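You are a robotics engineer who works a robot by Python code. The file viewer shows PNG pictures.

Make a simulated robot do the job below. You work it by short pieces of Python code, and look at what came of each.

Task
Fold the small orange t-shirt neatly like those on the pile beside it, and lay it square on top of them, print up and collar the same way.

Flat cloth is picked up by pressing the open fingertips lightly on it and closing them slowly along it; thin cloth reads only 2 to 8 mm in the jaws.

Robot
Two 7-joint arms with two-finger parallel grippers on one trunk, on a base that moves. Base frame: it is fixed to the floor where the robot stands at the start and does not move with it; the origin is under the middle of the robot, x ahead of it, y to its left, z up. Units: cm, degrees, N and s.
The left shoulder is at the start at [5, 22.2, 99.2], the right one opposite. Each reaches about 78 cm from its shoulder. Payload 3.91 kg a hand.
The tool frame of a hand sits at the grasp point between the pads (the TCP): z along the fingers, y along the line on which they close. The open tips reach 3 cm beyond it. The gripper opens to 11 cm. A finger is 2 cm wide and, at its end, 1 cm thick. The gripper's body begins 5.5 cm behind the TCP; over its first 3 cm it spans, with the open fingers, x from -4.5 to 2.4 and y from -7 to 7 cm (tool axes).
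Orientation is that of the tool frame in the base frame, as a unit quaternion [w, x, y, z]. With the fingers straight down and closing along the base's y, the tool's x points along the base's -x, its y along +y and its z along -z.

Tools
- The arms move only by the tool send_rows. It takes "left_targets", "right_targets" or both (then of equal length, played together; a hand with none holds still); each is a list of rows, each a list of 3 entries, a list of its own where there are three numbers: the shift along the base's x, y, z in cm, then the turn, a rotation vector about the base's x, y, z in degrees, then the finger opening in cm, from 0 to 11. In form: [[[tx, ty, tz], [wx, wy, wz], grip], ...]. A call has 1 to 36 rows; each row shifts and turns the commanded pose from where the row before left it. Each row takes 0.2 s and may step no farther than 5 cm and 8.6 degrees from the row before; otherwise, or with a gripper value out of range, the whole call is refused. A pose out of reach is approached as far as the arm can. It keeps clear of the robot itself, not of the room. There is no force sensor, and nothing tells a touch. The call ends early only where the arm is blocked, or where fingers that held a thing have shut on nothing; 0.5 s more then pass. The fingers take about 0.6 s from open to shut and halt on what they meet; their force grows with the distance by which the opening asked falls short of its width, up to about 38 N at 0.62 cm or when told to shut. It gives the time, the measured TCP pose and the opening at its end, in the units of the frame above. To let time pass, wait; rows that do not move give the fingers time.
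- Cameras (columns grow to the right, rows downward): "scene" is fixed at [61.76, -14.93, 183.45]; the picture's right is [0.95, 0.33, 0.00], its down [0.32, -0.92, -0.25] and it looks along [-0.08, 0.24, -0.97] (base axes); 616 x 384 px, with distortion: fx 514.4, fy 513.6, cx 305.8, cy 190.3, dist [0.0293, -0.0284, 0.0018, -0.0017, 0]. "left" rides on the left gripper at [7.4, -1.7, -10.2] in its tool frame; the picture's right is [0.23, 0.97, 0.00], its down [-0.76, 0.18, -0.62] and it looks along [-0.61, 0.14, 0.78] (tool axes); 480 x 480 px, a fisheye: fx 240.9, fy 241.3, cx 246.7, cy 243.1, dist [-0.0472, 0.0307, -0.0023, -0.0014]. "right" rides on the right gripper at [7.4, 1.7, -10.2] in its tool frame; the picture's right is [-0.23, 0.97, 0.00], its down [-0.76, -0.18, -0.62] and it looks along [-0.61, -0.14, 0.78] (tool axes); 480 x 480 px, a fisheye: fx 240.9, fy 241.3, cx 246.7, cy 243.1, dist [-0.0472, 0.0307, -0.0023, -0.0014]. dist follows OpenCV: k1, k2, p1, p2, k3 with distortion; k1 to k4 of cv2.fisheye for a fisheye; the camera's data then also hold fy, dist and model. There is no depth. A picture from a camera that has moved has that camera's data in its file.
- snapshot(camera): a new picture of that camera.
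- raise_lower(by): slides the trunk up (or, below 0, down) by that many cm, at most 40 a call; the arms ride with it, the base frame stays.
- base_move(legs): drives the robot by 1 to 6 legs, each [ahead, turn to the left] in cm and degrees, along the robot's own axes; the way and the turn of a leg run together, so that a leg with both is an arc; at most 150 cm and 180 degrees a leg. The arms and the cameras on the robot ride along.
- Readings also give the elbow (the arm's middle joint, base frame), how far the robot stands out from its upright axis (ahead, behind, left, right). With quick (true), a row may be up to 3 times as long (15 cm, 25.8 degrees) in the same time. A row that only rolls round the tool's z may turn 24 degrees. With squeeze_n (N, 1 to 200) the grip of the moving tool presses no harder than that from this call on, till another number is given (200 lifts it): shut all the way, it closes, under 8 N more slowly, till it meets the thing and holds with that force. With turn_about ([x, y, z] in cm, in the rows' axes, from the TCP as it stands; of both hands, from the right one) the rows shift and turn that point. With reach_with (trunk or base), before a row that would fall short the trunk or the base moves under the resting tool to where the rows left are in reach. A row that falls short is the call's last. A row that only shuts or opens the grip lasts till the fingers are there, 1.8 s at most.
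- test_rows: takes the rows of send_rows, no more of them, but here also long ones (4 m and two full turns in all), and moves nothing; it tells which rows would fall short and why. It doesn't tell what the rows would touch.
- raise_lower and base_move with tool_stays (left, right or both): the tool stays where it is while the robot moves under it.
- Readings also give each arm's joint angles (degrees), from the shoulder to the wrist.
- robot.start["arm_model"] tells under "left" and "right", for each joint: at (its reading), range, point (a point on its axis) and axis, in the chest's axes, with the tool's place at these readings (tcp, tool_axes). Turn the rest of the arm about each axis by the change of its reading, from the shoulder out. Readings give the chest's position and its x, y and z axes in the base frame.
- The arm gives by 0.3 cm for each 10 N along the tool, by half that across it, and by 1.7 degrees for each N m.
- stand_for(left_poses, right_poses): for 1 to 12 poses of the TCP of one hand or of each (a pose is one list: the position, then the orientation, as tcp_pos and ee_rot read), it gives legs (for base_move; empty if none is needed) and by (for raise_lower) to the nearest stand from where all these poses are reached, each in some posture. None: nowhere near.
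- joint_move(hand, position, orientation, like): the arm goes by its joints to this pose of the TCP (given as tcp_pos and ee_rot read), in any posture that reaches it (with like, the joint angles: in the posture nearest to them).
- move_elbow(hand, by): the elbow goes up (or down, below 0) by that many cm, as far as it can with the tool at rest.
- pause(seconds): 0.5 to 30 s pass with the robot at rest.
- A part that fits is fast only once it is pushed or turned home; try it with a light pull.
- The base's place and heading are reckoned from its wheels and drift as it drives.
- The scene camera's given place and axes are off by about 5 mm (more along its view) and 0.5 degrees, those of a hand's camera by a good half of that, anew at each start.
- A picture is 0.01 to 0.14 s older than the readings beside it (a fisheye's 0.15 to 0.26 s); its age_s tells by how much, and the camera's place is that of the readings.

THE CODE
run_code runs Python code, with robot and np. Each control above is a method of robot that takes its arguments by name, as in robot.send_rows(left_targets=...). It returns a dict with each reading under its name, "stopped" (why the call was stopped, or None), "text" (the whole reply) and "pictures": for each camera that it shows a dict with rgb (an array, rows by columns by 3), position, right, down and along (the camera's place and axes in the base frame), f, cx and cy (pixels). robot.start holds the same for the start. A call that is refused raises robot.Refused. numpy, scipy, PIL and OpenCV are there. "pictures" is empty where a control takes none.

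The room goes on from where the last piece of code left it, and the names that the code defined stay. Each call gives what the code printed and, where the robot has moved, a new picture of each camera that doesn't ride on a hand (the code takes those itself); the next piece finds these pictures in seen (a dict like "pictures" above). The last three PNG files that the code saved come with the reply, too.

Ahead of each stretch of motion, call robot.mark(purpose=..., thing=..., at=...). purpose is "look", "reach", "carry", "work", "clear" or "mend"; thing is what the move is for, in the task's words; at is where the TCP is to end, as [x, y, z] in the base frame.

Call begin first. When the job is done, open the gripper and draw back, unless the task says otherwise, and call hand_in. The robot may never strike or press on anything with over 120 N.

Request:
begin()

```text
The code runs in /workdir/runs/start0.
time: 0.0
left_tcp_pos: [26.25, 9.68, 115.07]
left_ee_rot: [-0.001, -0.001, 1.0, 0.0]
left_finger_gap: 10.99
left_joint angles: [156.5, 28.5, -100.4, 94.4, 150.5, -107.3, 70.2]
left_elbow: [16.1, 34.7, 123.9]
right_tcp_pos: [28.93, -18.08, 119.27]
right_ee_rot: [0.0, 0.0, 1.0, 0.0]
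right_finger_gap: 10.99
right_joint angles: [167.2, 32.3, -118.8, 84.6, -29.4, 115.2, -130.6]
right_elbow: [11.7, -36.7, 124.4]
trunk travel left (down, up): [-23.4, 24.9]
robot x, y, heading: [-0.05, -0.15, 0.3]
stands out: [34.0, 29.0, 41.0, 44.0]
chest position: [0.0, 0.0, 99.18]
chest axes: [[1.0, 0.0, 0.0], [0.0, 1.0, 0.0], [0.0, 0.0, 1.0]]
at 0 s; pictures: scene
```

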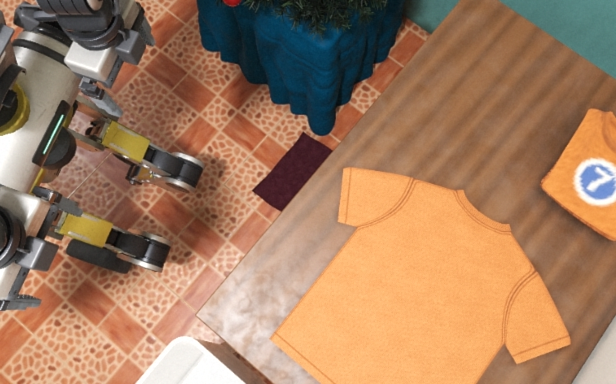

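```python
from PIL import Image
import cv2
print(robot.start.keys())
for k,v in robot.start.items():
    if k not in('pictures',): print(k, v)
P={}
for c in ['scene','left','right']:
    r=robot.snapshot(camera=c)
    p=r['pictures'][c]; P[c]=p
    print(c,{k:v for k,v in p.items() if k!='rgb'})
    im=Image.fromarray(p['rgb']); im=im.resize((im.width*2,im.height*2),Image.LANCZOS); im.save(f'{c}.png')
```

```text
dict_keys(['stopped', 'text', 'time', 'left_tcp_pos', 'left_ee_rot', 'left_finger_gap', 'left_joint angles', 'left_elbow', 'right_tcp_pos', 'right_ee_rot', 'right_finger_gap', 'right_joint angles', 'right_elbow', 'trunk travel left (down, up)', 'robot x, y, heading', 'stands out', 'chest position', 'chest axes', 'pictures', 'arm_model'])
stopped None
text time: 0.0
left_tcp_pos: [26.25, 9.68, 115.07]
left_ee_rot: [-0.001, -0.001, 1.0, 0.0]
left_finger_gap: 10.99
left_joint angles: [156.5, 28.5, -100.4, 94.4, 150.5, -107.3, 70.2]
left_elbow: [16.1, 34.7, 123.9]
right_tcp_pos: [28.93, -18.08, 119.27]
right_ee_rot: [0.0, 0.0, 1.0, 0.0]
right_finger_gap: 10.99
right_joint angles: [167.2, 32.3, -118.8, 84.6, -29.4, 115.2, -130.6]
right_elbow: [11.7, -36.7, 124.4]
trunk travel left (down, up): [-23.4, 24.9]
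robot x, y, heading: [-0.05, -0.15, 0.3]
stands out: [34.0, 29.0, 41.0, 44.0]
chest position: [0.0, 0.0, 99.18]
chest axes: [[1.0, 0.0, 0.0], [0.0, 1.0, 0.0], [0.0, 0.0, 1.0]]
time 0.0
left_tcp_pos [26.25, 9.68, 115.07]
left_ee_rot [-0.001, -0.001, 1.0, 0.0]
left_finger_gap 10.99
left_joint angles [156.5, 28.5, -100.4, 94.4, 150.5, -107.3, 70.2]
left_elbow [16.1, 34.7, 123.9]
right_tcp_pos [28.93, -18.08, 119.27]
right_ee_rot [0.0, 0.0, 1.0, 0.0]
right_finger_gap 10.99
right_joint angles [167.2, 32.3, -118.8, 84.6, -29.4, 115.2, -130.6]
right_elbow [11.7, -36.7, 124.4]
trunk travel left (down, up) [-23.4, 24.9]
robot x, y, heading [-0.05, -0.15, 0.3]
stands out [34.0, 29.0, 41.0, 44.0]
chest position [0.0, 0.0, 99.18]
chest axes [[1.0, 0.0, 0.0], [0.0, 1.0, 0.0], [0.0, 0.0, 1.0]]
arm_model {'left': {'at': [156.52, 28.54, -100.44, 94.35, 150.48, -107.27, 70.17], 'range': [[-66.0, 170.0], [-23.0, 147.0], [-147.0, 147.0], [2.0, 144.0], [-164.0, 164.0], [-115.0, 115.0], [-172.0, 172.0]], 'point': [[5.0, 15.78, 0.0], [5.0, 22.22, 0.0], [8.13, 26.49, 7.19], [16.13, 34.71, 24.7], [19.88, 27.26, 29.09], [26.26, 9.68, 34.9], [26.26, 9.68, 29.4]], 'axis': [[0.0, -1.0, 0.0], [-0.9172, 0.0, 0.3985], [-0.3501, -0.4778, -0.8057], [0.8675, 0.1593, -0.4713], [-0.3259, 0.8977, -0.2965], [-0.9401, -0.341, 0.0008], [0.0009, -0.0001, 1.0]], 'slides': [False, False, False, False, False, False, False], 'tcp': [26.25, 9.68, 15.9], 'tool_axes': [[-1.0, -0.0019, 0.0009], [-0.0019, 1.0, 0.0001], [-0.0009, 0.0001, -1.0]]}, 'right': {'at': [167.25, 32.32, -118.85, 84.57, -29.45, 115.24, -130.63], 'range': [[-66.0, 170.0], [-23.0, 147.0], [-147.0, 147.0], [2.0, 144.0], [-164.0, 164.0], [-115.0, 115.0], [-172.0, 172.0]], 'point': [[5.0, -15.78, 0.0], [5.0, -22.22, 0.0], [6.67, -27.0, 7.36], [11.7, -36.65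, 25.23], [17.39, -31.53, 30.74], [28.93, -18.09, 39.09], [28.93, -18.09, 33.59]], 'axis': [[0.0, -1.0, 0.0], [0.9753, 0.0, -0.2207], [0.1866, -0.5346, 0.8243], [-0.7974, 0.4077, 0.4449], [0.589, 0.6863, 0.4267], [-0.759, 0.6511, 0.0004], [-0.0001, 0.0004, -1.0]], 'slides': [False, False, False, False, False, False, False], 'tcp': [28.92, -18.08, 20.09], 'tool_axes': [[-1.0, 0.0, 0.0001], [0.0, 1.0, 0.0004], [-0.0001, 0.0004, -1.0]]}}
scene {'position': array([ 61.76, -14.93, 183.45]), 'right': array([0.9453, 0.3261, 0.    ]), 'down': array([ 0.3158, -0.9156, -0.2488]), 'along': array([-0.0811,  0.2352, -0.9686]), 'f': 514.4, 'cx': 305.8, 'cy': 190.3, 'fy': 513.6, 'dist': array([ 0.0293, -0.0284,  0.0018, -0.0017,  0.    ]), 'model': 'radial', 'age_s': 0.127}
left {'position': array([ 18.9 ,   7.95, 125.32]), 'right': array([-0.2303,  0.9731,  0.0016]), 'down': array([0.7625, 0.1794, 0.6216]), 'along': array([ 0.6046,  0.1444, -0.7833]), 'f': 240.9, 'cx': 246.7, 'cy': 243.1, 'fy': 241.3, 'dist': array([-0.0472,  0.0307, -0.0023, -0.0014]), 'model': 'fisheye', 'age_s': 0.211}
right {'position': array([ 21.59, -16.3 , 129.47]), 'right': array([2.257e-01, 9.742e-01, 9.000e-04]), 'down': array([ 0.7628, -0.1773,  0.6218]), 'along': array([ 0.606 , -0.1397, -0.7831]), 'f': 240.9, 'cx': 246.7, 'cy': 243.1, 'fy': 241.3, 'dist': array([-0.0472,  0.0307, -0.0023, -0.0014]), 'model': 'fisheye', 'age_s': 0.212}
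at 0 s; pictures: scene.png, left.png, right.png
```

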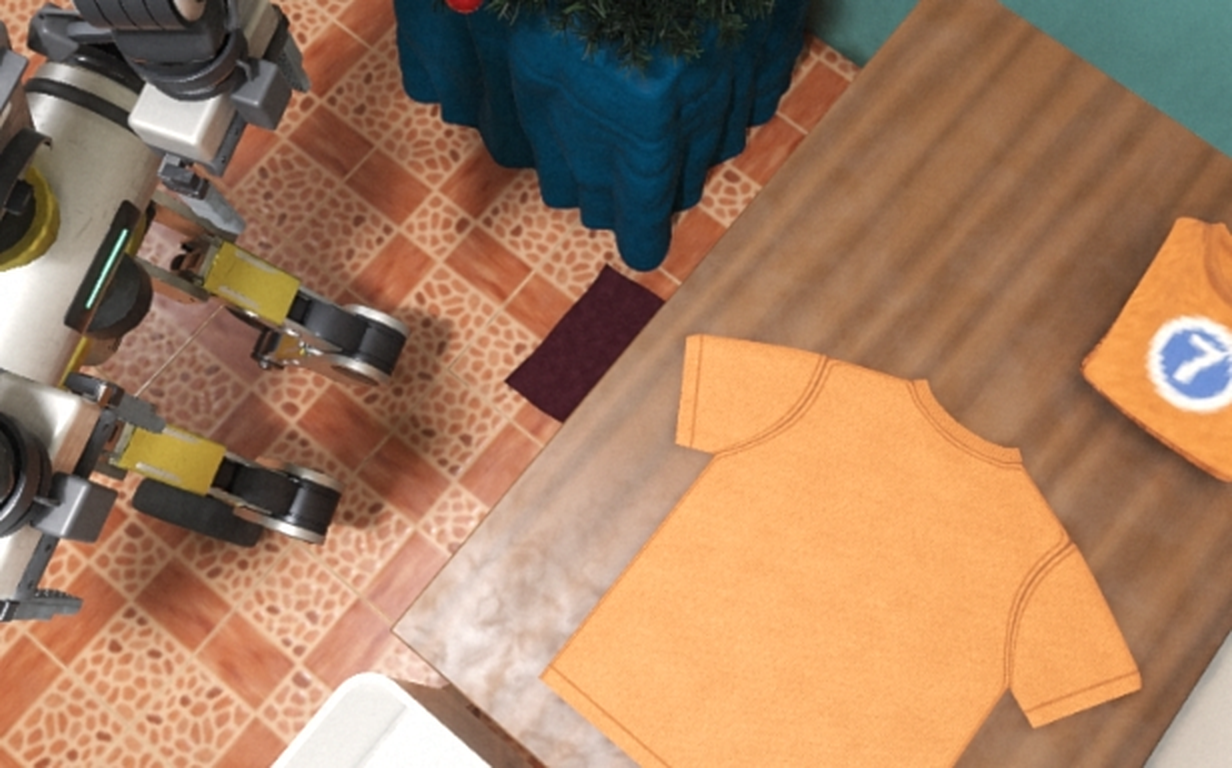

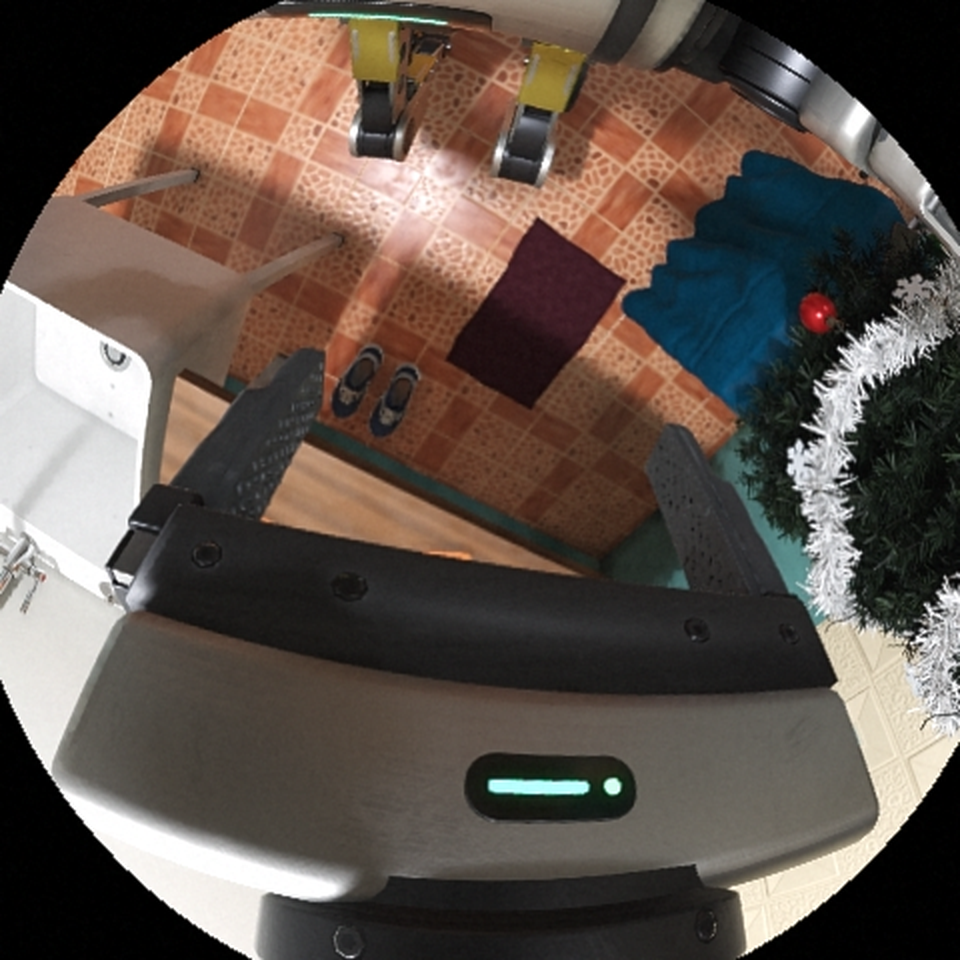

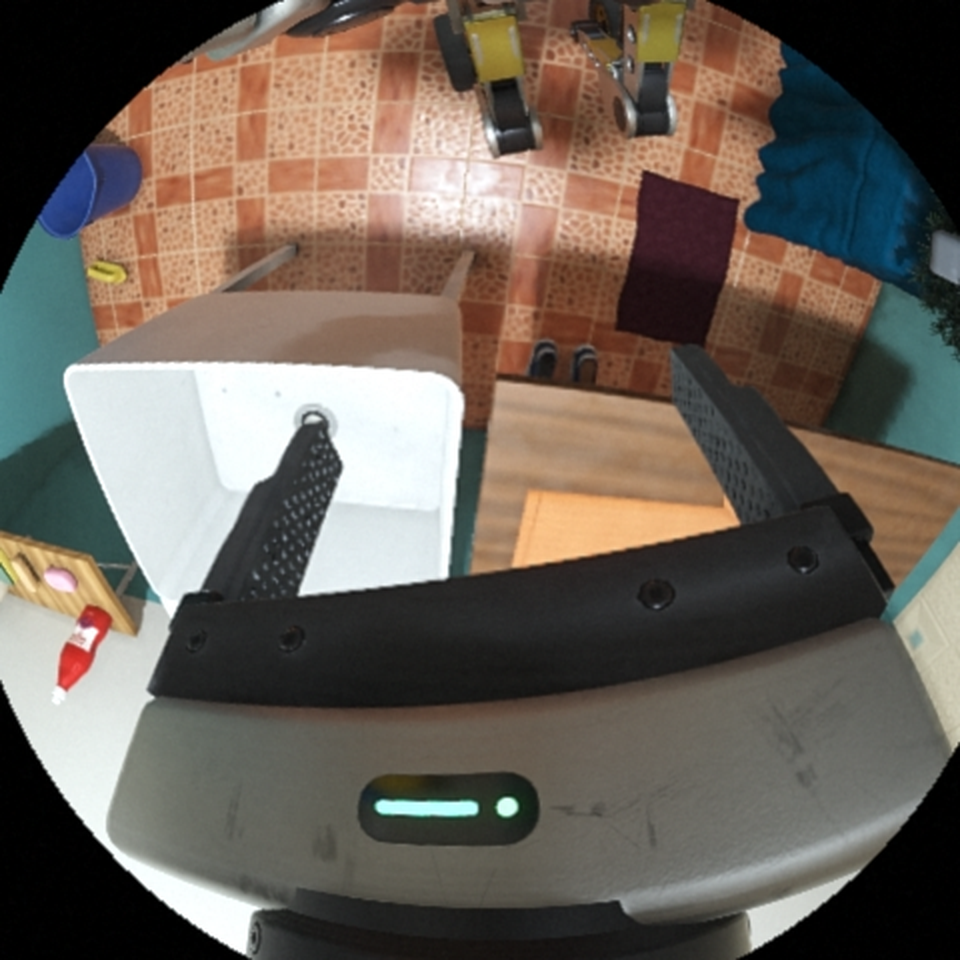

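```python
def KD(p):
    return np.array([[p['f'],0,p['cx']],[0,p['fy'],p['cy']],[0,0,1.]]),np.array(p['dist'],float)
def Rm(p): return np.stack([p['right'],p['down'],p['along']],1)
def ray(p,uv):
    K,D=KD(p); uv=np.array(uv,float).reshape(-1,1,2)
    if p['model']=='fisheye': n=cv2.fisheye.undistortPoints(uv,K,D[:4])
    else: n=cv2.undistortPoints(uv,K,D)
    n=n.reshape(-1,2); d=np.c_[n,np.ones(len(n))]@Rm(p).T
    return d/np.linalg.norm(d,axis=1,keepdims=True)
def onz(p,uv,z):
    d=ray(p,uv); o=np.array(p['position']); return o+d*((z-o[2])/d[:,2])[:,None]
def proj(p,X):
    X=np.array(X,float).reshape(-1,3); c=(X-p['position'])@Rm(p); K,D=KD(p)
    if p['model']=='fisheye':
        r=np.hypot(c[:,0],c[:,1])+1e-12; th=np.arctan2(r,c[:,2]); t=th*(1+D[0]*th**2+D[1]*th**4+D[2]*th**6+D[3]*th**8)
        return np.c_[K[0,0]*t*c[:,0]/r+K[0,2],K[1,1]*t*c[:,1]/r+K[1,2]]
    x=c[:,0]/c[:,2];y=c[:,1]/c[:,2];r2=x*x+y*y;k=1+D[0]*r2+D[1]*r2**2+D[4]*r2**3
    xd=x*k+2*D[2]*x*y+D[3]*(r2+2*x*x); yd=y*k+D[2]*(r2+2*y*y)+2*D[3]*x*y
    return np.c_[K[0,0]*xd+K[0,2],K[1,1]*yd+K[1,2]]
def tri(obs):
    A=np.zeros((3,3));b=np.zeros(3);L=[]
    for p,uv in obs:
        d=ray(p,uv)[0];M=np.eye(3)-np.outer(d,d);A+=M;b+=M@p['position'];L.append((M,p['position']))
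    X=np.linalg.solve(A,b); return X,[round(float(np.linalg.norm(M@(X-o))),2) for M,o in L]
print(tri([(P['scene'],(195.8,314.3)),(P['right'],(248,188))]))
print(tri([(P['scene'],(270.8,338.5)),(P['right'],(263.5,245.5))]))
def crop(p,box,s,name):
    im=Image.fromarray(p['rgb']).crop(box); im=im.resize((im.width*s,im.height*s),Image.BICUBIC); im.save(name)
crop(P['scene'],(496,90,616,260),6,'a.png')
crop(P['right'],(220,160,400,300),6,'b.png')
```

```text
(array([ 42.04113483, -20.41000873,  85.31445974]), [0.32, 0.32])
(array([ 56.66013072, -19.99546741,  86.18860197]), [0.39, 0.39])
at 0 s; pictures: a.png, b.png
```

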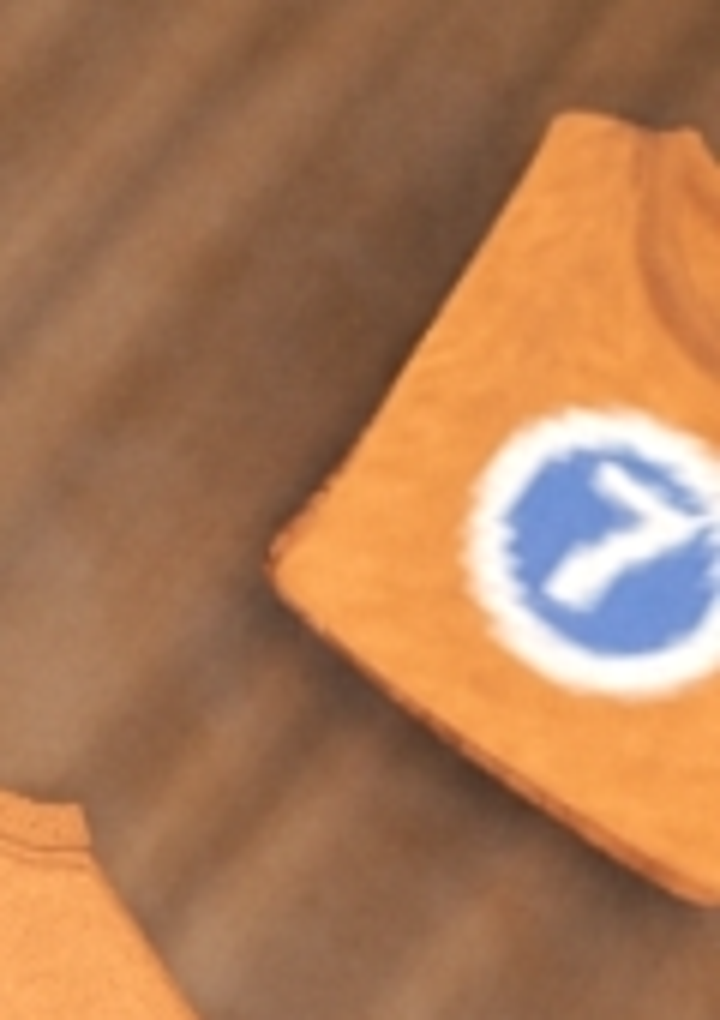

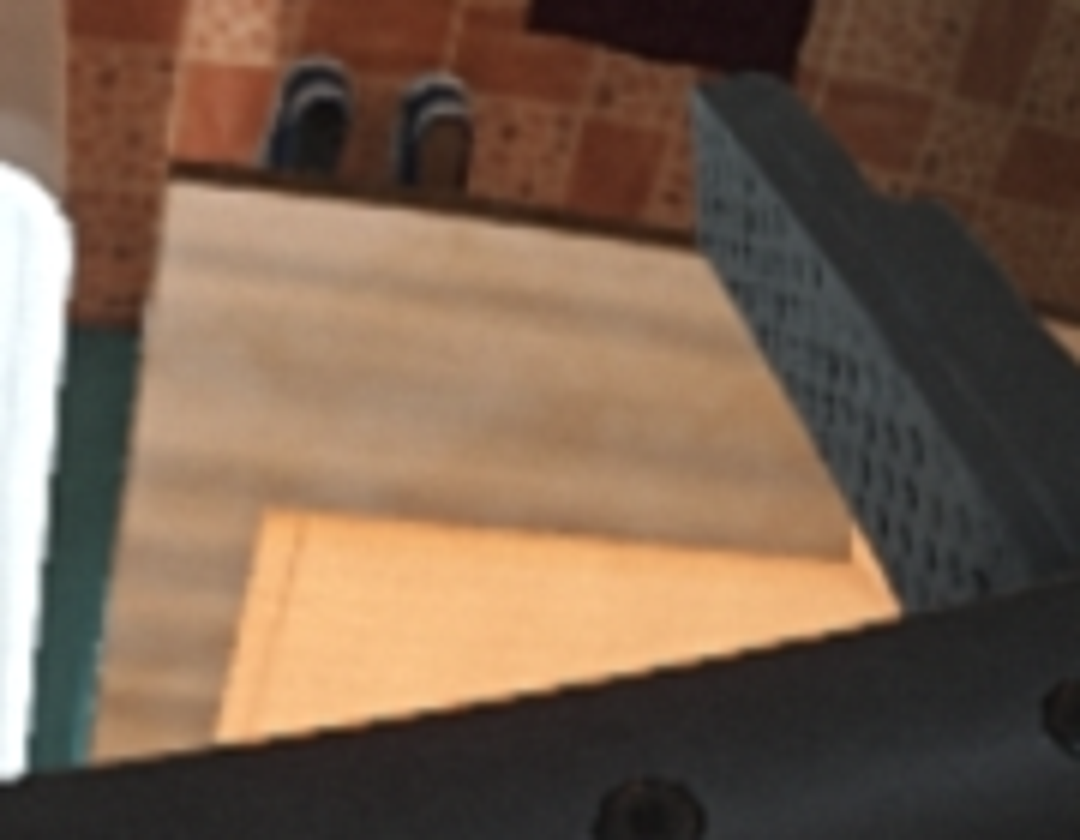

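```python
from PIL import ImageDraw
print(tri([(P['scene'],(195.8,314.3)),(P['right'],(220+168/6-.5,160+180/6-.5))]))
print(tri([(P['scene'],(270.5,338.3)),(P['right'],(220+264/6-.5,160+511/6-.5))]))
print(tri([(P['scene'],(357.5,226.5)),(P['right'],(220+850/6-.5,160+562/6-.5))]))
def topmap(p,z,xr,yr,s,name,grid=10,pts=None):
    # picture: up = +x, left = +y
    xs=np.arange(xr[1],xr[0],-1/s); ys=np.arange(yr[1],yr[0],-1/s)
    Y,X=np.meshgrid(ys,xs); uv=proj(p,np.c_[X.ravel(),Y.ravel(),np.full(X.size,z)]).astype(np.float32)
    im=cv2.remap(p['rgb'],uv[:,0].reshape(X.shape),uv[:,1].reshape(X.shape),cv2.INTER_CUBIC)
    I=Image.fromarray(im); d=ImageDraw.Draw(I,'RGBA')
    if grid:
      for x in range(int(np.ceil(xr[0]/grid)*grid),int(xr[1])+1,grid):
        v=(xr[1]-x)*s; d.line([(0,v),(I.width,v)],fill=(0,255,255,70)); d.text((2,v),f'x{x}',fill=(255,255,255))
      for y in range(int(np.ceil(yr[0]/grid)*grid),int(yr[1])+1,grid):
        u=(yr[1]-y)*s; d.line([(u,0),(u,I.height)],fill=(0,255,255,70)); d.text((u+2,2),f'y{y}',fill=(255,255,255))
    if pts is not None:
        for q in pts:
            u=(yr[1]-q[1])*s;v=(xr[1]-q[0])*s; d.ellipse([u-3,v-3,u+3,v+3],outline=(255,0,0,255))
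    if name: I.save(name)
    return im
topmap(P['scene'],86,(20,130),(-50,70),9,'a.png');
```

```text
(array([ 42.12881588, -20.45940466,  85.7933404 ]), [0.39, 0.39])
(array([ 56.58649454, -19.98030097,  85.97713801]), [0.38, 0.38])
(array([65.43015627,  4.85608837, 85.84017364]), [0.36, 0.36])
at 0 s; pictures: a.png
```

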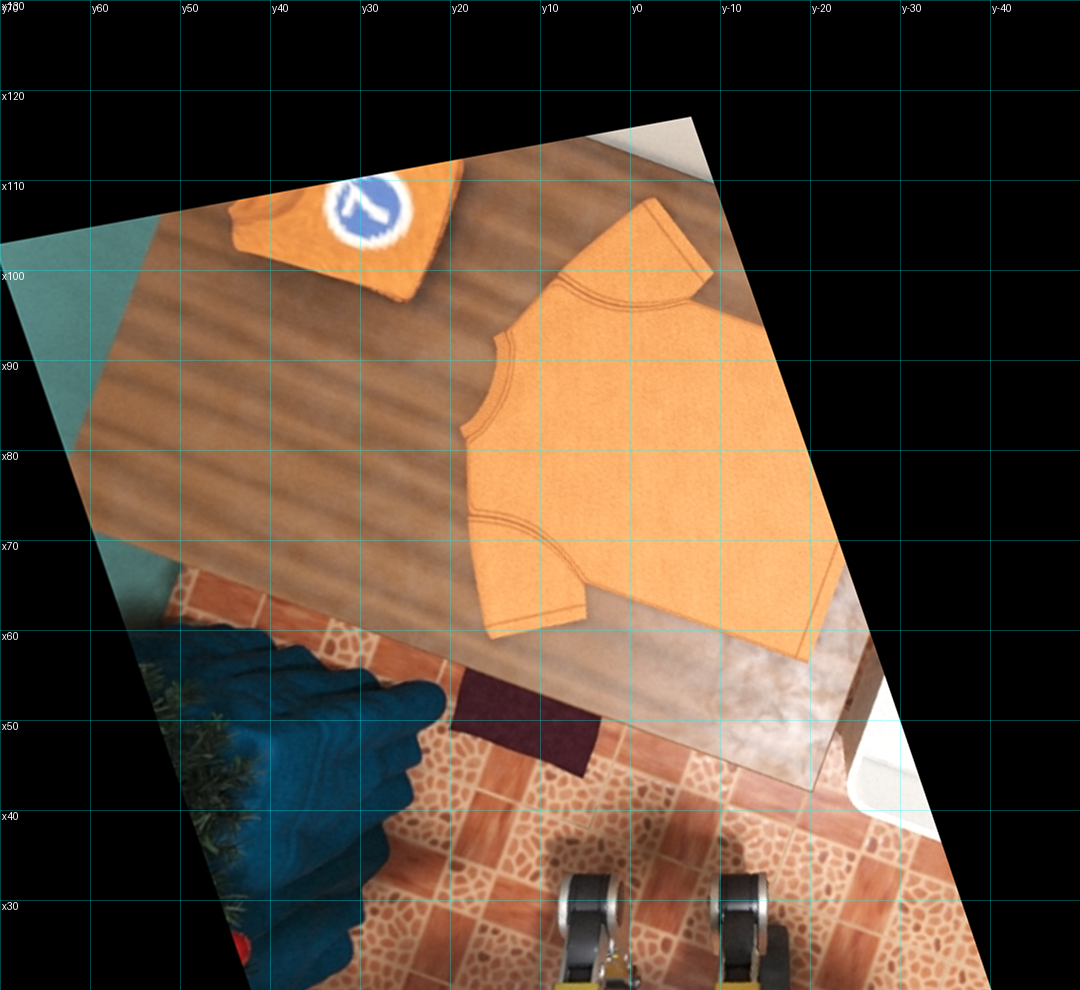

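```python
ZT=85.9
e=onz(P['scene'],[(195.8,314.3),(460,0.5),(332,150)],ZT); print(e)
d=e[1]-e[0]; ang=-np.degrees(np.arctan2(d[0],d[1])); print(ang)
O=e[0].copy(); O[2]=0
a=np.radians(ang); U=np.array([np.cos(a),np.sin(a),0]); V=np.array([-np.sin(a),np.cos(a),0]); Z=np.array([0,0,1.])
RT=np.stack([U,V,Z],1)
def T(X): return (np.array(X,float)-O)@RT
def B(x): return np.array(x,float)@RT.T+O
def tmap(p,z,ur,vr,s,name=None,grid=10,pts=None):
    us=np.arange(ur[1],ur[0],-1/s); vs=np.arange(vr[1],vr[0],-1/s)
    Y,X=np.meshgrid(vs,us); uv=proj(p,B(np.c_[X.ravel(),Y.ravel(),np.full(X.size,z)])).astype(np.float32)
    im=cv2.remap(p['rgb'],uv[:,0].reshape(X.shape),uv[:,1].reshape(X.shape),cv2.INTER_CUBIC)
    I=Image.fromarray(im); d=ImageDraw.Draw(I,'RGBA')
    if grid:
      for x in range(int(np.ceil(ur[0]/grid)*grid),int(ur[1])+1,grid):
        v=(ur[1]-x)*s; d.line([(0,v),(I.width,v)],fill=(0,255,255,70)); d.text((2,v),f'u{x}',fill=(255,255,255))
      for y in range(int(np.ceil(vr[0]/grid)*grid),int(vr[1])+1,grid):
        u=(vr[1]-y)*s; d.line([(u,0),(u,I.height)],fill=(0,255,255,70)); d.text((u+2,2),f'v{y}',fill=(255,255,255))
    if pts is not None:
        for q in pts:
            u=(vr[1]-q[1])*s;v=(ur[1]-q[0])*s; d.ellipse([u-3,v-3,u+3,v+3],outline=(255,0,0,255))
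    if name: I.save(name)
    return I
print('robot',T([0,0,0]))
tmap(P['scene'],ZT,(-10,65),(-10,95),11,'a.png',grid=5)
tmap(P['left'],0,(-80,80),(-50,140),5,'b.png',grid=20)
tmap(P['right'],0,(-80,80),(-50,140),5,'c.png',grid=20);
```

```text
[[ 42.18543505 -20.0635735   85.9       ]
 [ 71.25351929  59.67557416  85.9       ]
 [ 55.82740377  18.34038851  85.9       ]]
-20.02880549969883
robot [-46.50570726   4.4019432    0.        ]
at 0 s; pictures: a.png, b.png, c.png
```

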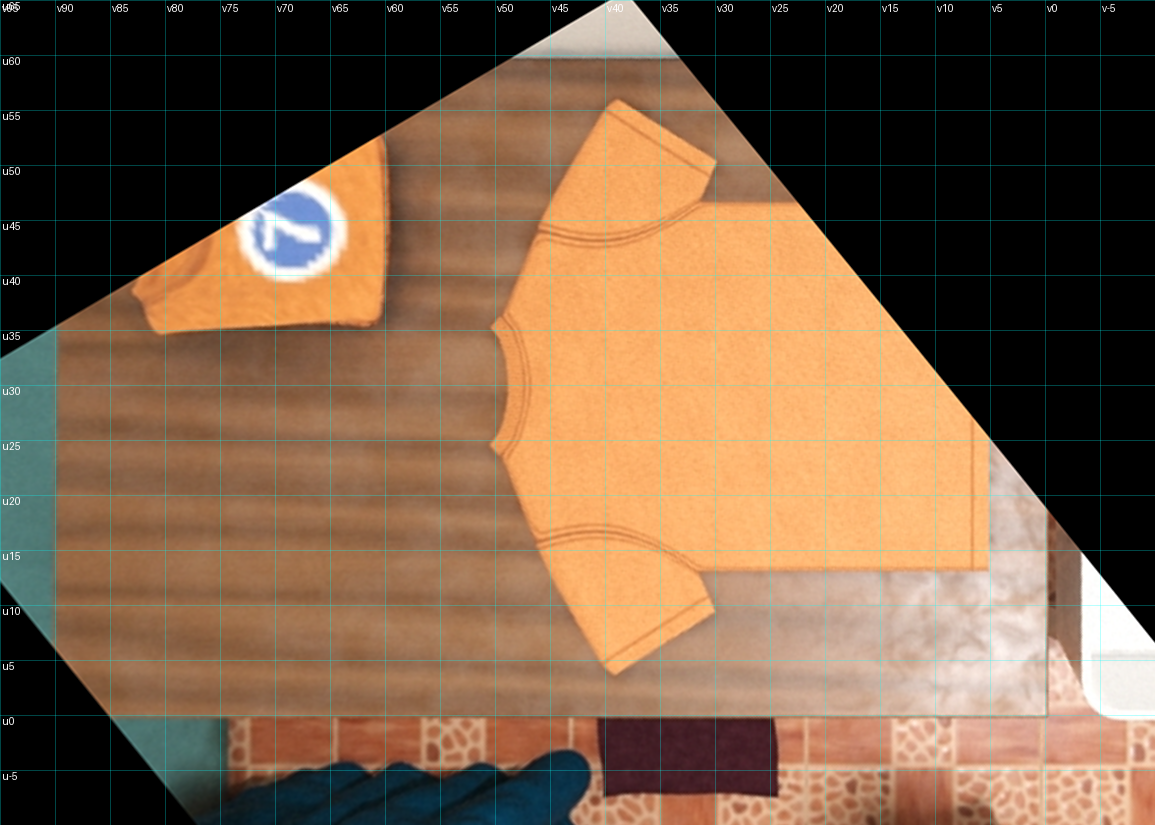

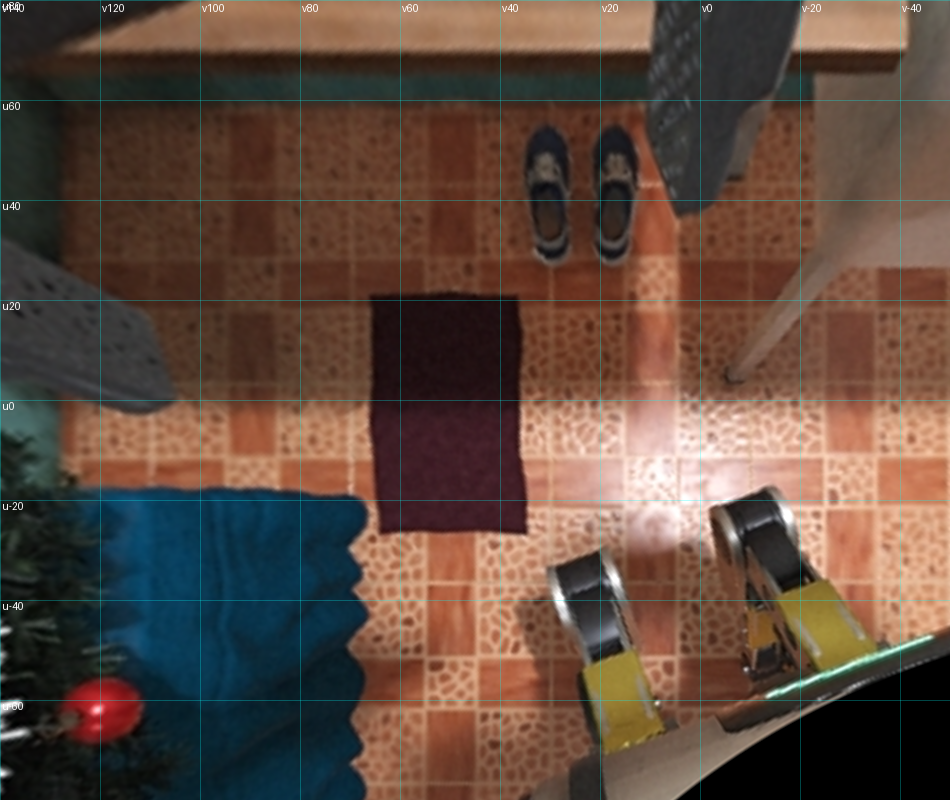

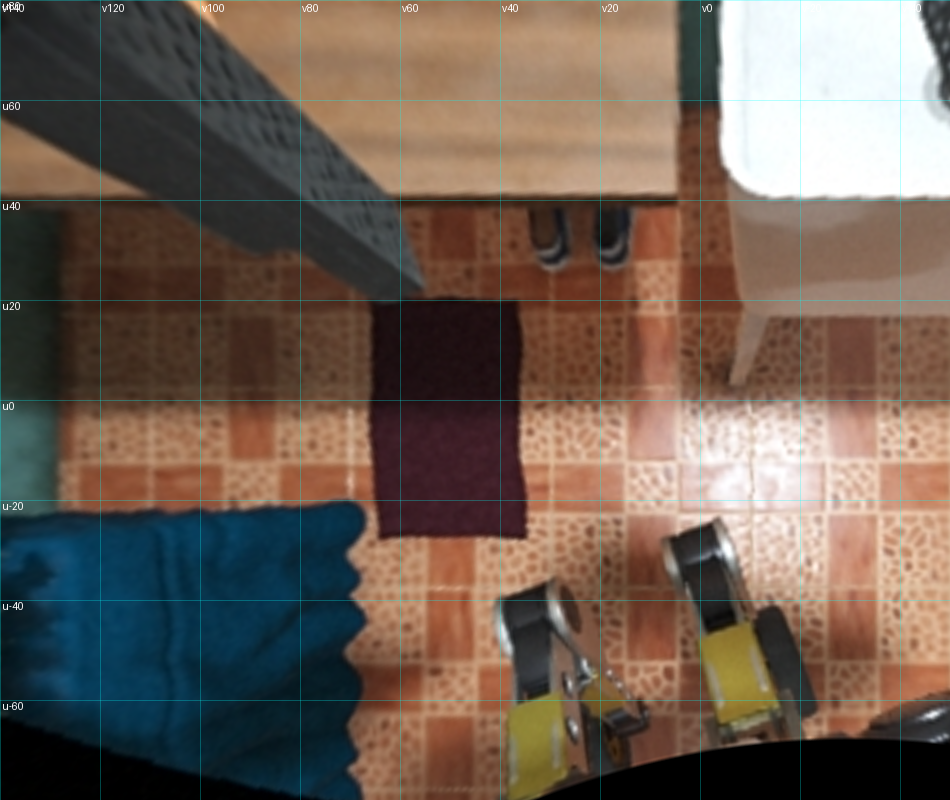

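```python
S,L,R=P['scene'],P['left'],P['right']
for n,o in {'ball':[(S,(231.5,-1)),(L,(408.5,156.3))],
 'kneeL':[(S,(197,175)),(L,(260,90)),(R,(326,67))],
 'kneeR':[(S,(163,255)),(L,(189,78)),(R,(258,76))],
 'barL':[(S,(62.5,116)),(L,(223,10.5))],'barR':[(S,(44.5,153)),(L,(155,7.5))],
 'sinkcorner':[(S,(180,338)),(R,(226,188)),(L,(73,177))]}.items():
    X,e=tri(o); print(n,X.round(1),T(X).round(1),e)
# tree outline rays in left camera
for uv in [(368,225),(385,262),(400,295),(430,315),(375,190),(400,140),(440,120)]:
    d=ray(L,uv)[0]; print(uv,[T(L['position']+d*t).round(0) for t in (40,60,80)])
for uv in [(250,10),(300,27),(335,32),(380,8)]:
    d=ray(S,uv)[0]; print(uv,[T(onz(S,uv,z)[0]).round(0) for z in (60,80,100)])
for uv in [(460,150),(470,170),(465,110)]:
    d=ray(R,uv)[0]; print(uv,[T(R['position']+d*t).round(0) for t in (70,90,110)])
```

```text
ball [21.2 49.2 76.8] [-43.4  57.9  76.8] [0.22, 0.22]
kneeL [19.6 12.8 43.1] [-32.4  23.1  43.1] [0.57, 0.36, 0.55]
kneeR [ 19.7 -11.1  43.6] [-24.1   0.7  43.6] [0.55, 0.52, 0.78]
barL [ 11.6   4.  101.3] [-36.9  12.1 101.3] [0.13, 0.13]
barR [ 11.5  -2.9 100.8] [-34.7   5.6 100.8] [0.22, 0.22]
sinkcorner [ 40.9 -25.   85.3] [ 0.5 -5.1 85.3] [0.11, 0.1, 0.15]
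(368, 225) [array([-26.,  45.,  96.]), array([-23.,  59.,  82.]), array([-21.,  72.,  67.])]
(385, 262) [array([-24.,  49., 101.]), array([-21.,  65.,  89.]), array([-17.,  80.,  77.])]
(400, 295) [array([-23.,  52., 106.]), array([-19.,  69.,  96.]), array([-15.,  86.,  87.])]
(430, 315) [array([-26.,  55., 111.]), array([-23.,  74., 104.]), array([-20.,  92.,  97.])]
(375, 190) [array([-31.,  43.,  94.]), array([-31.,  56.,  78.]), array([-30.,  68.,  63.])]
(400, 140) [array([-40.,  41.,  93.]), array([-44.,  52.,  77.]), array([-48.,  63.,  61.])]
(440, 120) [array([-47.,  42.,  97.]), array([-54.,  53.,  82.]), array([-62.,  65.,  68.])]
(250, 10) [array([-47.,  66.,  60.]), array([-37.,  57.,  80.]), array([-26.,  48., 100.])]
(300, 27) [array([-33.,  71.,  60.]), array([-25.,  61.,  80.]), array([-17.,  51., 100.])]
(335, 32) [array([-25.,  75.,  60.]), array([-18.,  65.,  80.]), array([-11.,  55., 100.])]
(380, 8) [array([-20.,  89.,  60.]), array([-14.,  76.,  80.]), array([ -8.,  64., 100.])]
(460, 150) [array([-21.,  50.,  85.]), array([-22.,  66.,  72.]), array([-22.,  81.,  59.])]
(470, 170) [array([-18.,  53.,  88.]), array([-17.,  69.,  77.]), array([-17.,  85.,  65.])]
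(465, 110) [array([-32.,  48.,  84.]), array([-35.,  63.,  71.]), array([-38.,  78.,  58.])]
at 0 s; pictures: none, as the robot has not moved
```

```python
def view(p,fwd,up=(0,0,1),f=400,w=900,h=900,name='a.png',pts=None):
    fwd=np.array(fwd,float);fwd/=np.linalg.norm(fwd); r=np.cross(fwd,up); r/=np.linalg.norm(r); dn=np.cross(fwd,r)
    X,Y=np.meshgrid((np.arange(w)-w/2)/f,(np.arange(h)-h/2)/f)
    D=fwd+X[...,None]*r+Y[...,None]*dn
    uv=proj(p,p['position']+D.reshape(-1,3)*50).astype(np.float32)
    I=Image.fromarray(cv2.remap(p['rgb'],uv[:,0].reshape(h,w),uv[:,1].reshape(h,w),cv2.INTER_CUBIC))
    if pts is not None:
        d=ImageDraw.Draw(I)
        for q in pts:
            c=q-p['position']; z=c@fwd
            if z>0: u=c@r/z*f+w/2; v=c@dn/z*f+h/2; d.ellipse([u-2,v-2,u+2,v+2],fill=(255,255,0))
    I.save(name)
pts=[B([-42+rr*np.cos(t),88+rr*np.sin(t),z]) for z,rr in [(80,30),(100,23),(120,16)] for t in np.linspace(0,6.28,50)]
view(L,B([-35,88,100])-L['position'],pts=pts)
view(R,B([-35,88,80])-R['position'],pts=pts,name='b.png')
crop(S,(0,0,220,330),4,'c.png')
```

```text
at 0 s; pictures: a.png, b.png, c.png
```

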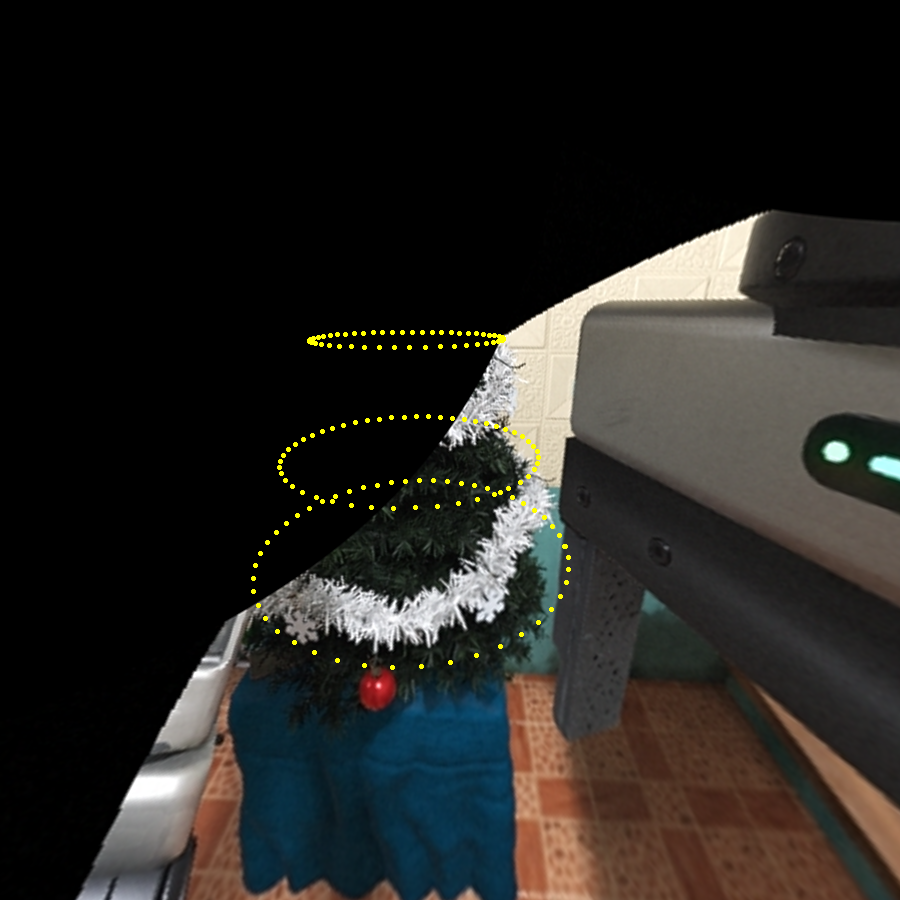

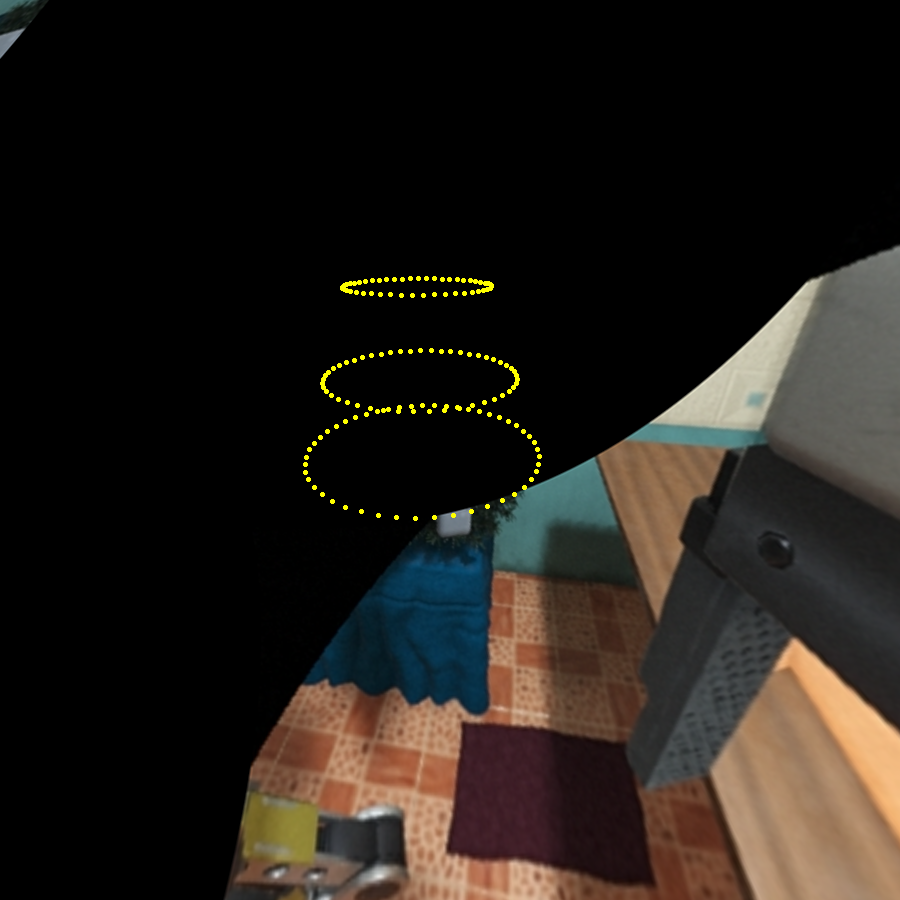

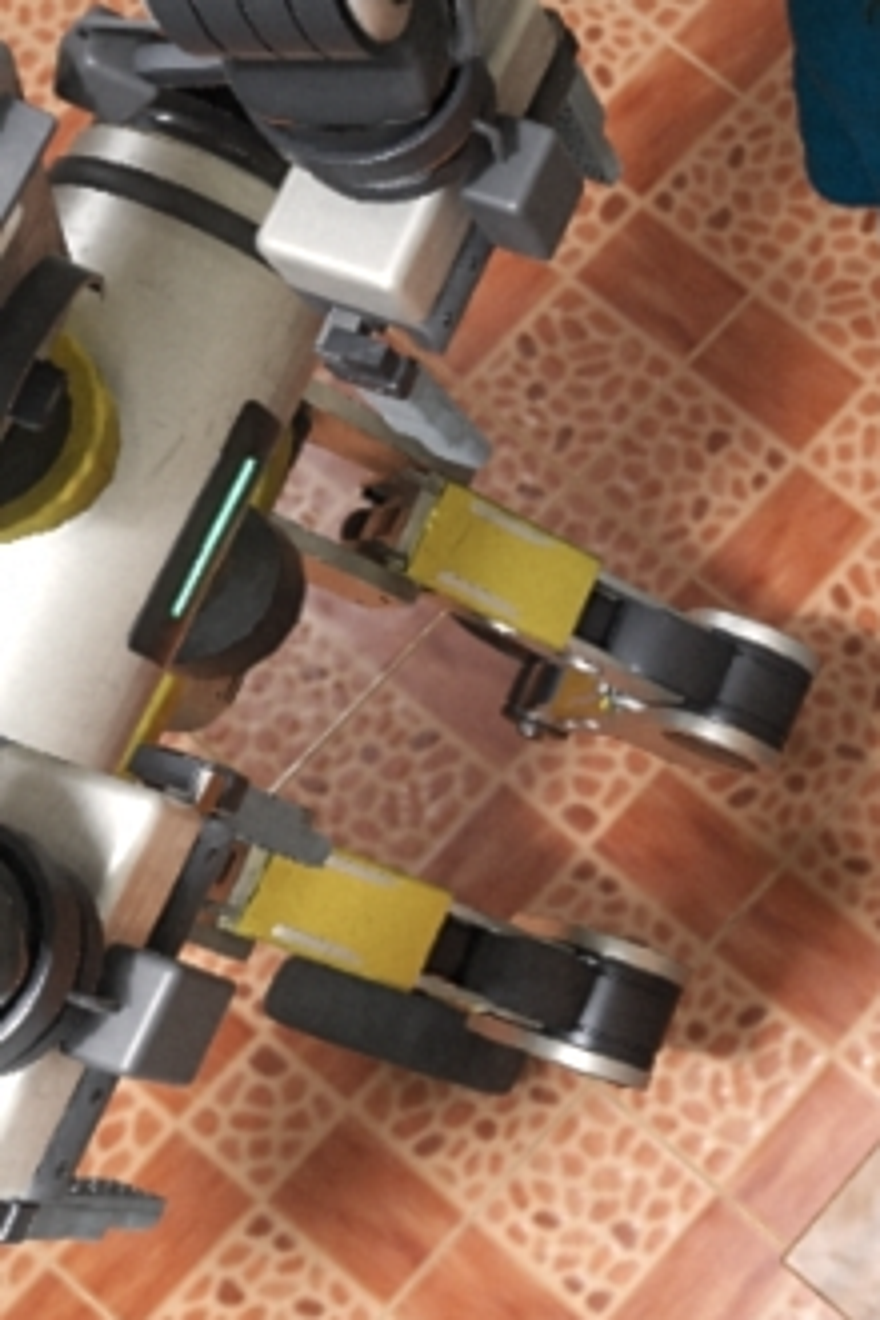

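```python
tmap(P['left'],0,(-130,0),(0,160),5,'a.png',grid=20)
from scipy.spatial.transform import Rotation as Rot
from scipy.optimize import least_squares
AM=robot.start['arm_model']
def fk(h,q):
    m=AM[h]; Rr=np.eye(3); t=np.zeros(3); pts=[]
    for i in range(7):
        a=np.array(m['axis'][i]);a/=np.linalg.norm(a);p=np.array(m['point'][i]); pts.append(Rr@p+t)
        Ri=Rot.from_rotvec(a*np.radians(q[i]-m['at'][i])).as_matrix()
        t=Rr@(p-Ri@p)+t; Rr=Rr@Ri
    return Rr@np.array(m['tcp'])+t, Rr@np.array(m['tool_axes']).T, pts
def Rz(a): return Rot.from_euler('z',a,degrees=True).as_matrix()
def Rx(a): return Rot.from_euler('x',a,degrees=True).as_matrix()
def Ry(a): return Rot.from_euler('y',a,degrees=True).as_matrix()
DOWN=np.diag([-1.,1,-1])
def ori(yaw=0,lean=0,tilt=0):
    # table axes; lean>0: wrist toward -v ; tilt>0: wrist toward the robot
    return Ry(-tilt)@Rx(lean)@Rz(yaw)@DOWN
def ik(h,stand,tip,Rt,q0=None):
    u,v,hd,zs=stand; Rb=Rz(hd); p=Rb.T@(np.array(tip)-3*Rt[:,2]-[u,v,zs]); Rg=Rb.T@Rt
    m=AM[h]; lo,hi=np.array(m['range']).T; q0=np.array(m['at'] if q0 is None else q0)
    def f(q):
        x,Rr,_=fk(h,q); return np.r_[x-p,20*Rot.from_matrix(Rr@Rg.T).as_rotvec(),0.002*(q-q0)]
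    s=least_squares(f,np.clip(q0,lo+3.1,hi-3.1),bounds=(lo+3,hi-3)); r=f(s.x)
    w=p-19*Rg[:,2]; d=np.linalg.norm(w-np.array(m['point'][1]))
    return s.x.round(0),round(float(np.linalg.norm(r[:6])),2),round(float(d),1),(Rb@fk(h,s.x)[2][3]+[u,v,zs]).round(0)
def chk(name,stand,L_,R_):
    print(name,stand)
    for h,l in(('left',L_),('right',R_)):
        for tip,o in l: print('  ',h,tip,o,*ik(h,stand,tip,ori(*o)))
chk('near',(-22,29,0,108),[((7.5,38,86),(-90,0,0)),((22,38,97),(-90,0,0)),((36,38,87),(-90,0,0))],[((16,8,86),(-90,0,0)),((28,8,87),(-90,0,-25))])
chk('far',(-12,30,-12,108),[((52,38,86),(-90,-15,0)),((24,38,87),(-90,-15,35))],[((44,8,86),(-90,0,0)),((32,8,87),(-90,0,35))])
chk('pick',(-12,30,5,108),[((37,44,86),(-90,0,0))],[((37,31,86),(-90,20,0))])
chk('place',(-12,30,22,108),[((51,75,107),(-90,10,50)),((35,75,92),(-90,10,55))],[((51,62,107),(-90,25,50)),((35,62,92),(-90,25,55))])
```

```text
near (-22, 29, 0, 108)
   left (7.5, 38, 86) (-90, 0, 0) [ 116.   30. -115.  131.  100.  -67.    4.] 0.0 27.8 [  7.  65. 119.]
   left (22, 38, 97) (-90, 0, 0) [ 119.   27. -107.   95.  115.  -85.  -27.] 0.0 42.6 [  7.  63. 121.]
   left (36, 38, 87) (-90, 0, 0) [ 102.    8. -117.   51.  115.  -79.  -53.] 0.0 54.6 [ 12.  54. 113.]
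   right (16, 8, 86) (-90, 0, 0) [ 134.   41. -144.  119.  -69.   57.  -33.] 0.0 33.0 [  1. -12. 123.]
   right (28, 8, 87) (-90, 0, -25) [ 109.   14. -144.   52.  -34.   92.  -73.] 0.0 54.3 [ 11.   0. 116.]
far (-12, 30, -12, 108)
   left (52, 38, 86) (-90, -15, 0) [  98.   27. -112.   49.  121.  -74.  -62.] 0.0 54.9 [ 27.  57. 111.]
   left (24, 38, 87) (-90, -15, 35) [ 86.  54. -91. 141.  58. -82.   6.] 5.72 16.3 [ 21.  69. 107.]
   right (44, 8, 86) (-90, 0, 0) [ 107.    1. -142.   44.  -39.   72.  -75.] 0.0 55.7 [ 17.   2. 115.]
   right (32, 8, 87) (-90, 0, 35) [ 103.   44. -111.  124. -124.   64.  -12.] 0.0 31.3 [  6. -16. 112.]
pick (-12, 30, 5, 108)
   left (37, 44, 86) (-90, 0, 0) [ 107.   21. -116.   82.  109.  -74.  -40.] 0.0 46.7 [ 18.  64. 116.]
   right (37, 31, 86) (-90, 20, 0) [ 123.   11. -144.   88.  -26.   39.  -54.] 0.0 44.8 [ 21.   6. 123.]
place (-12, 30, 22, 108)
   left (51, 75, 107) (-90, 10, 50) [ 114.   20. -117.   49.  102.  -43.  -77.] 0.0 55.0 [  6.  70. 119.]
   left (35, 75, 92) (-90, 10, 55) [ 122.   50. -139.  107.   36.  -31.  -10.] 0.0 38.0 [ -7.  80. 117.]
   right (51, 62, 107) (-90, 25, 50) [ 125.  -15. -144.   47.  -61.   36.  -20.] 0.0 55.4 [ 20.  29. 123.]
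   right (35, 62, 92) (-90, 25, 55) [  98.   -4. -107.   87. -142.   74.   27.] 0.0 45.3 [ 27.  26. 112.]
at 0 s; pictures: a.png
```

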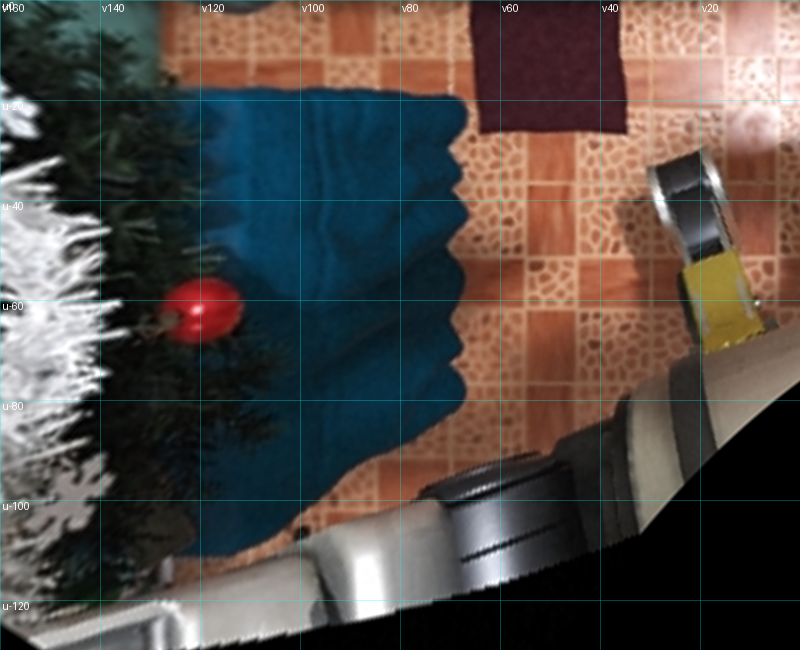

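```python
def sim(st,legs):
    x,y,h=st
    for d,t in legs:
        c=d if abs(t)<1e-6 else 2*d/np.radians(t)*np.sin(np.radians(t)/2)
        x+=c*np.cos(np.radians(h+t/2)); y+=c*np.sin(np.radians(h+t/2)); h+=t
    return np.array([x,y,h])
def stand(r):
    x,y,h=r['robot x, y, heading']; t=T([x,y,0]); return np.array([t[0],t[1],h-ang])
s0=stand(robot.start); print(s0)
f=lambda z:[[6,z[0]],[z[1],0],[8,-(s0[2]+z[0])]]
sol=least_squares(lambda z:sim(s0,f(z))[:2]-[-22,30],[30,20]); legs=[[float(a),float(b)] for a,b in f(sol.x)]; print(legs,sim(s0,legs))
robot.mark(purpose='reach',thing='small orange t-shirt',at=B([4,40,124]).tolist())
r=robot.raise_lower(by=9); print(r['stopped'])
r=robot.base_move(legs=legs); print(r['text']); print(stand(r))
def snap(c,s=2):
    p=robot.snapshot(camera=c)['pictures'][c]
    if s:
        im=Image.fromarray(p['rgb']); im.resize((im.width*s,im.height*s),Image.LANCZOS).save(f'{c}.png')
    return p
L1=snap('left');R1=snap('right')
```

```text
[-46.50130941   4.24389049  20.3288055 ]
[[6.0, 34.70491232376341], [22.683254141200752, 0.0], [8.0, -55.03371782346224]] [-22.  30.   0.]
None
time: 7.8
left_tcp_pos: [60.04, 16.05, 124.07]
left_ee_rot: [0.0, 0.175, 0.984, 0.0]
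left_finger_gap: 10.99
left_joint angles: [156.6, 28.5, -100.5, 94.2, 150.6, -107.3, 70.1]
left_elbow: [59.2, 43.0, 132.8]
right_tcp_pos: [52.96, -10.91, 128.25]
right_ee_rot: [0.0, 0.176, 0.984, 0.0]
right_finger_gap: 10.99
right_joint angles: [167.2, 32.3, -118.7, 84.4, -29.5, 115.4, -130.6]
right_elbow: [30.4, -22.4, 133.3]
trunk travel left (down, up): [-32.3, 15.9]
robot x, y, heading: [32.19, 16.19, -20.4]
stands out: [34.0, 29.0, 41.0, 44.0]
chest position: [32.08, 16.07, 108.11]
chest axes: [[0.9381, -0.3464, 0.0001], [0.3464, 0.9381, 0.0], [-0.0001, 0.0001, 1.0]]
[-21.80749481  30.6376155   -0.3711945 ]
at 8 s; pictures: scene, left.png, right.png
```

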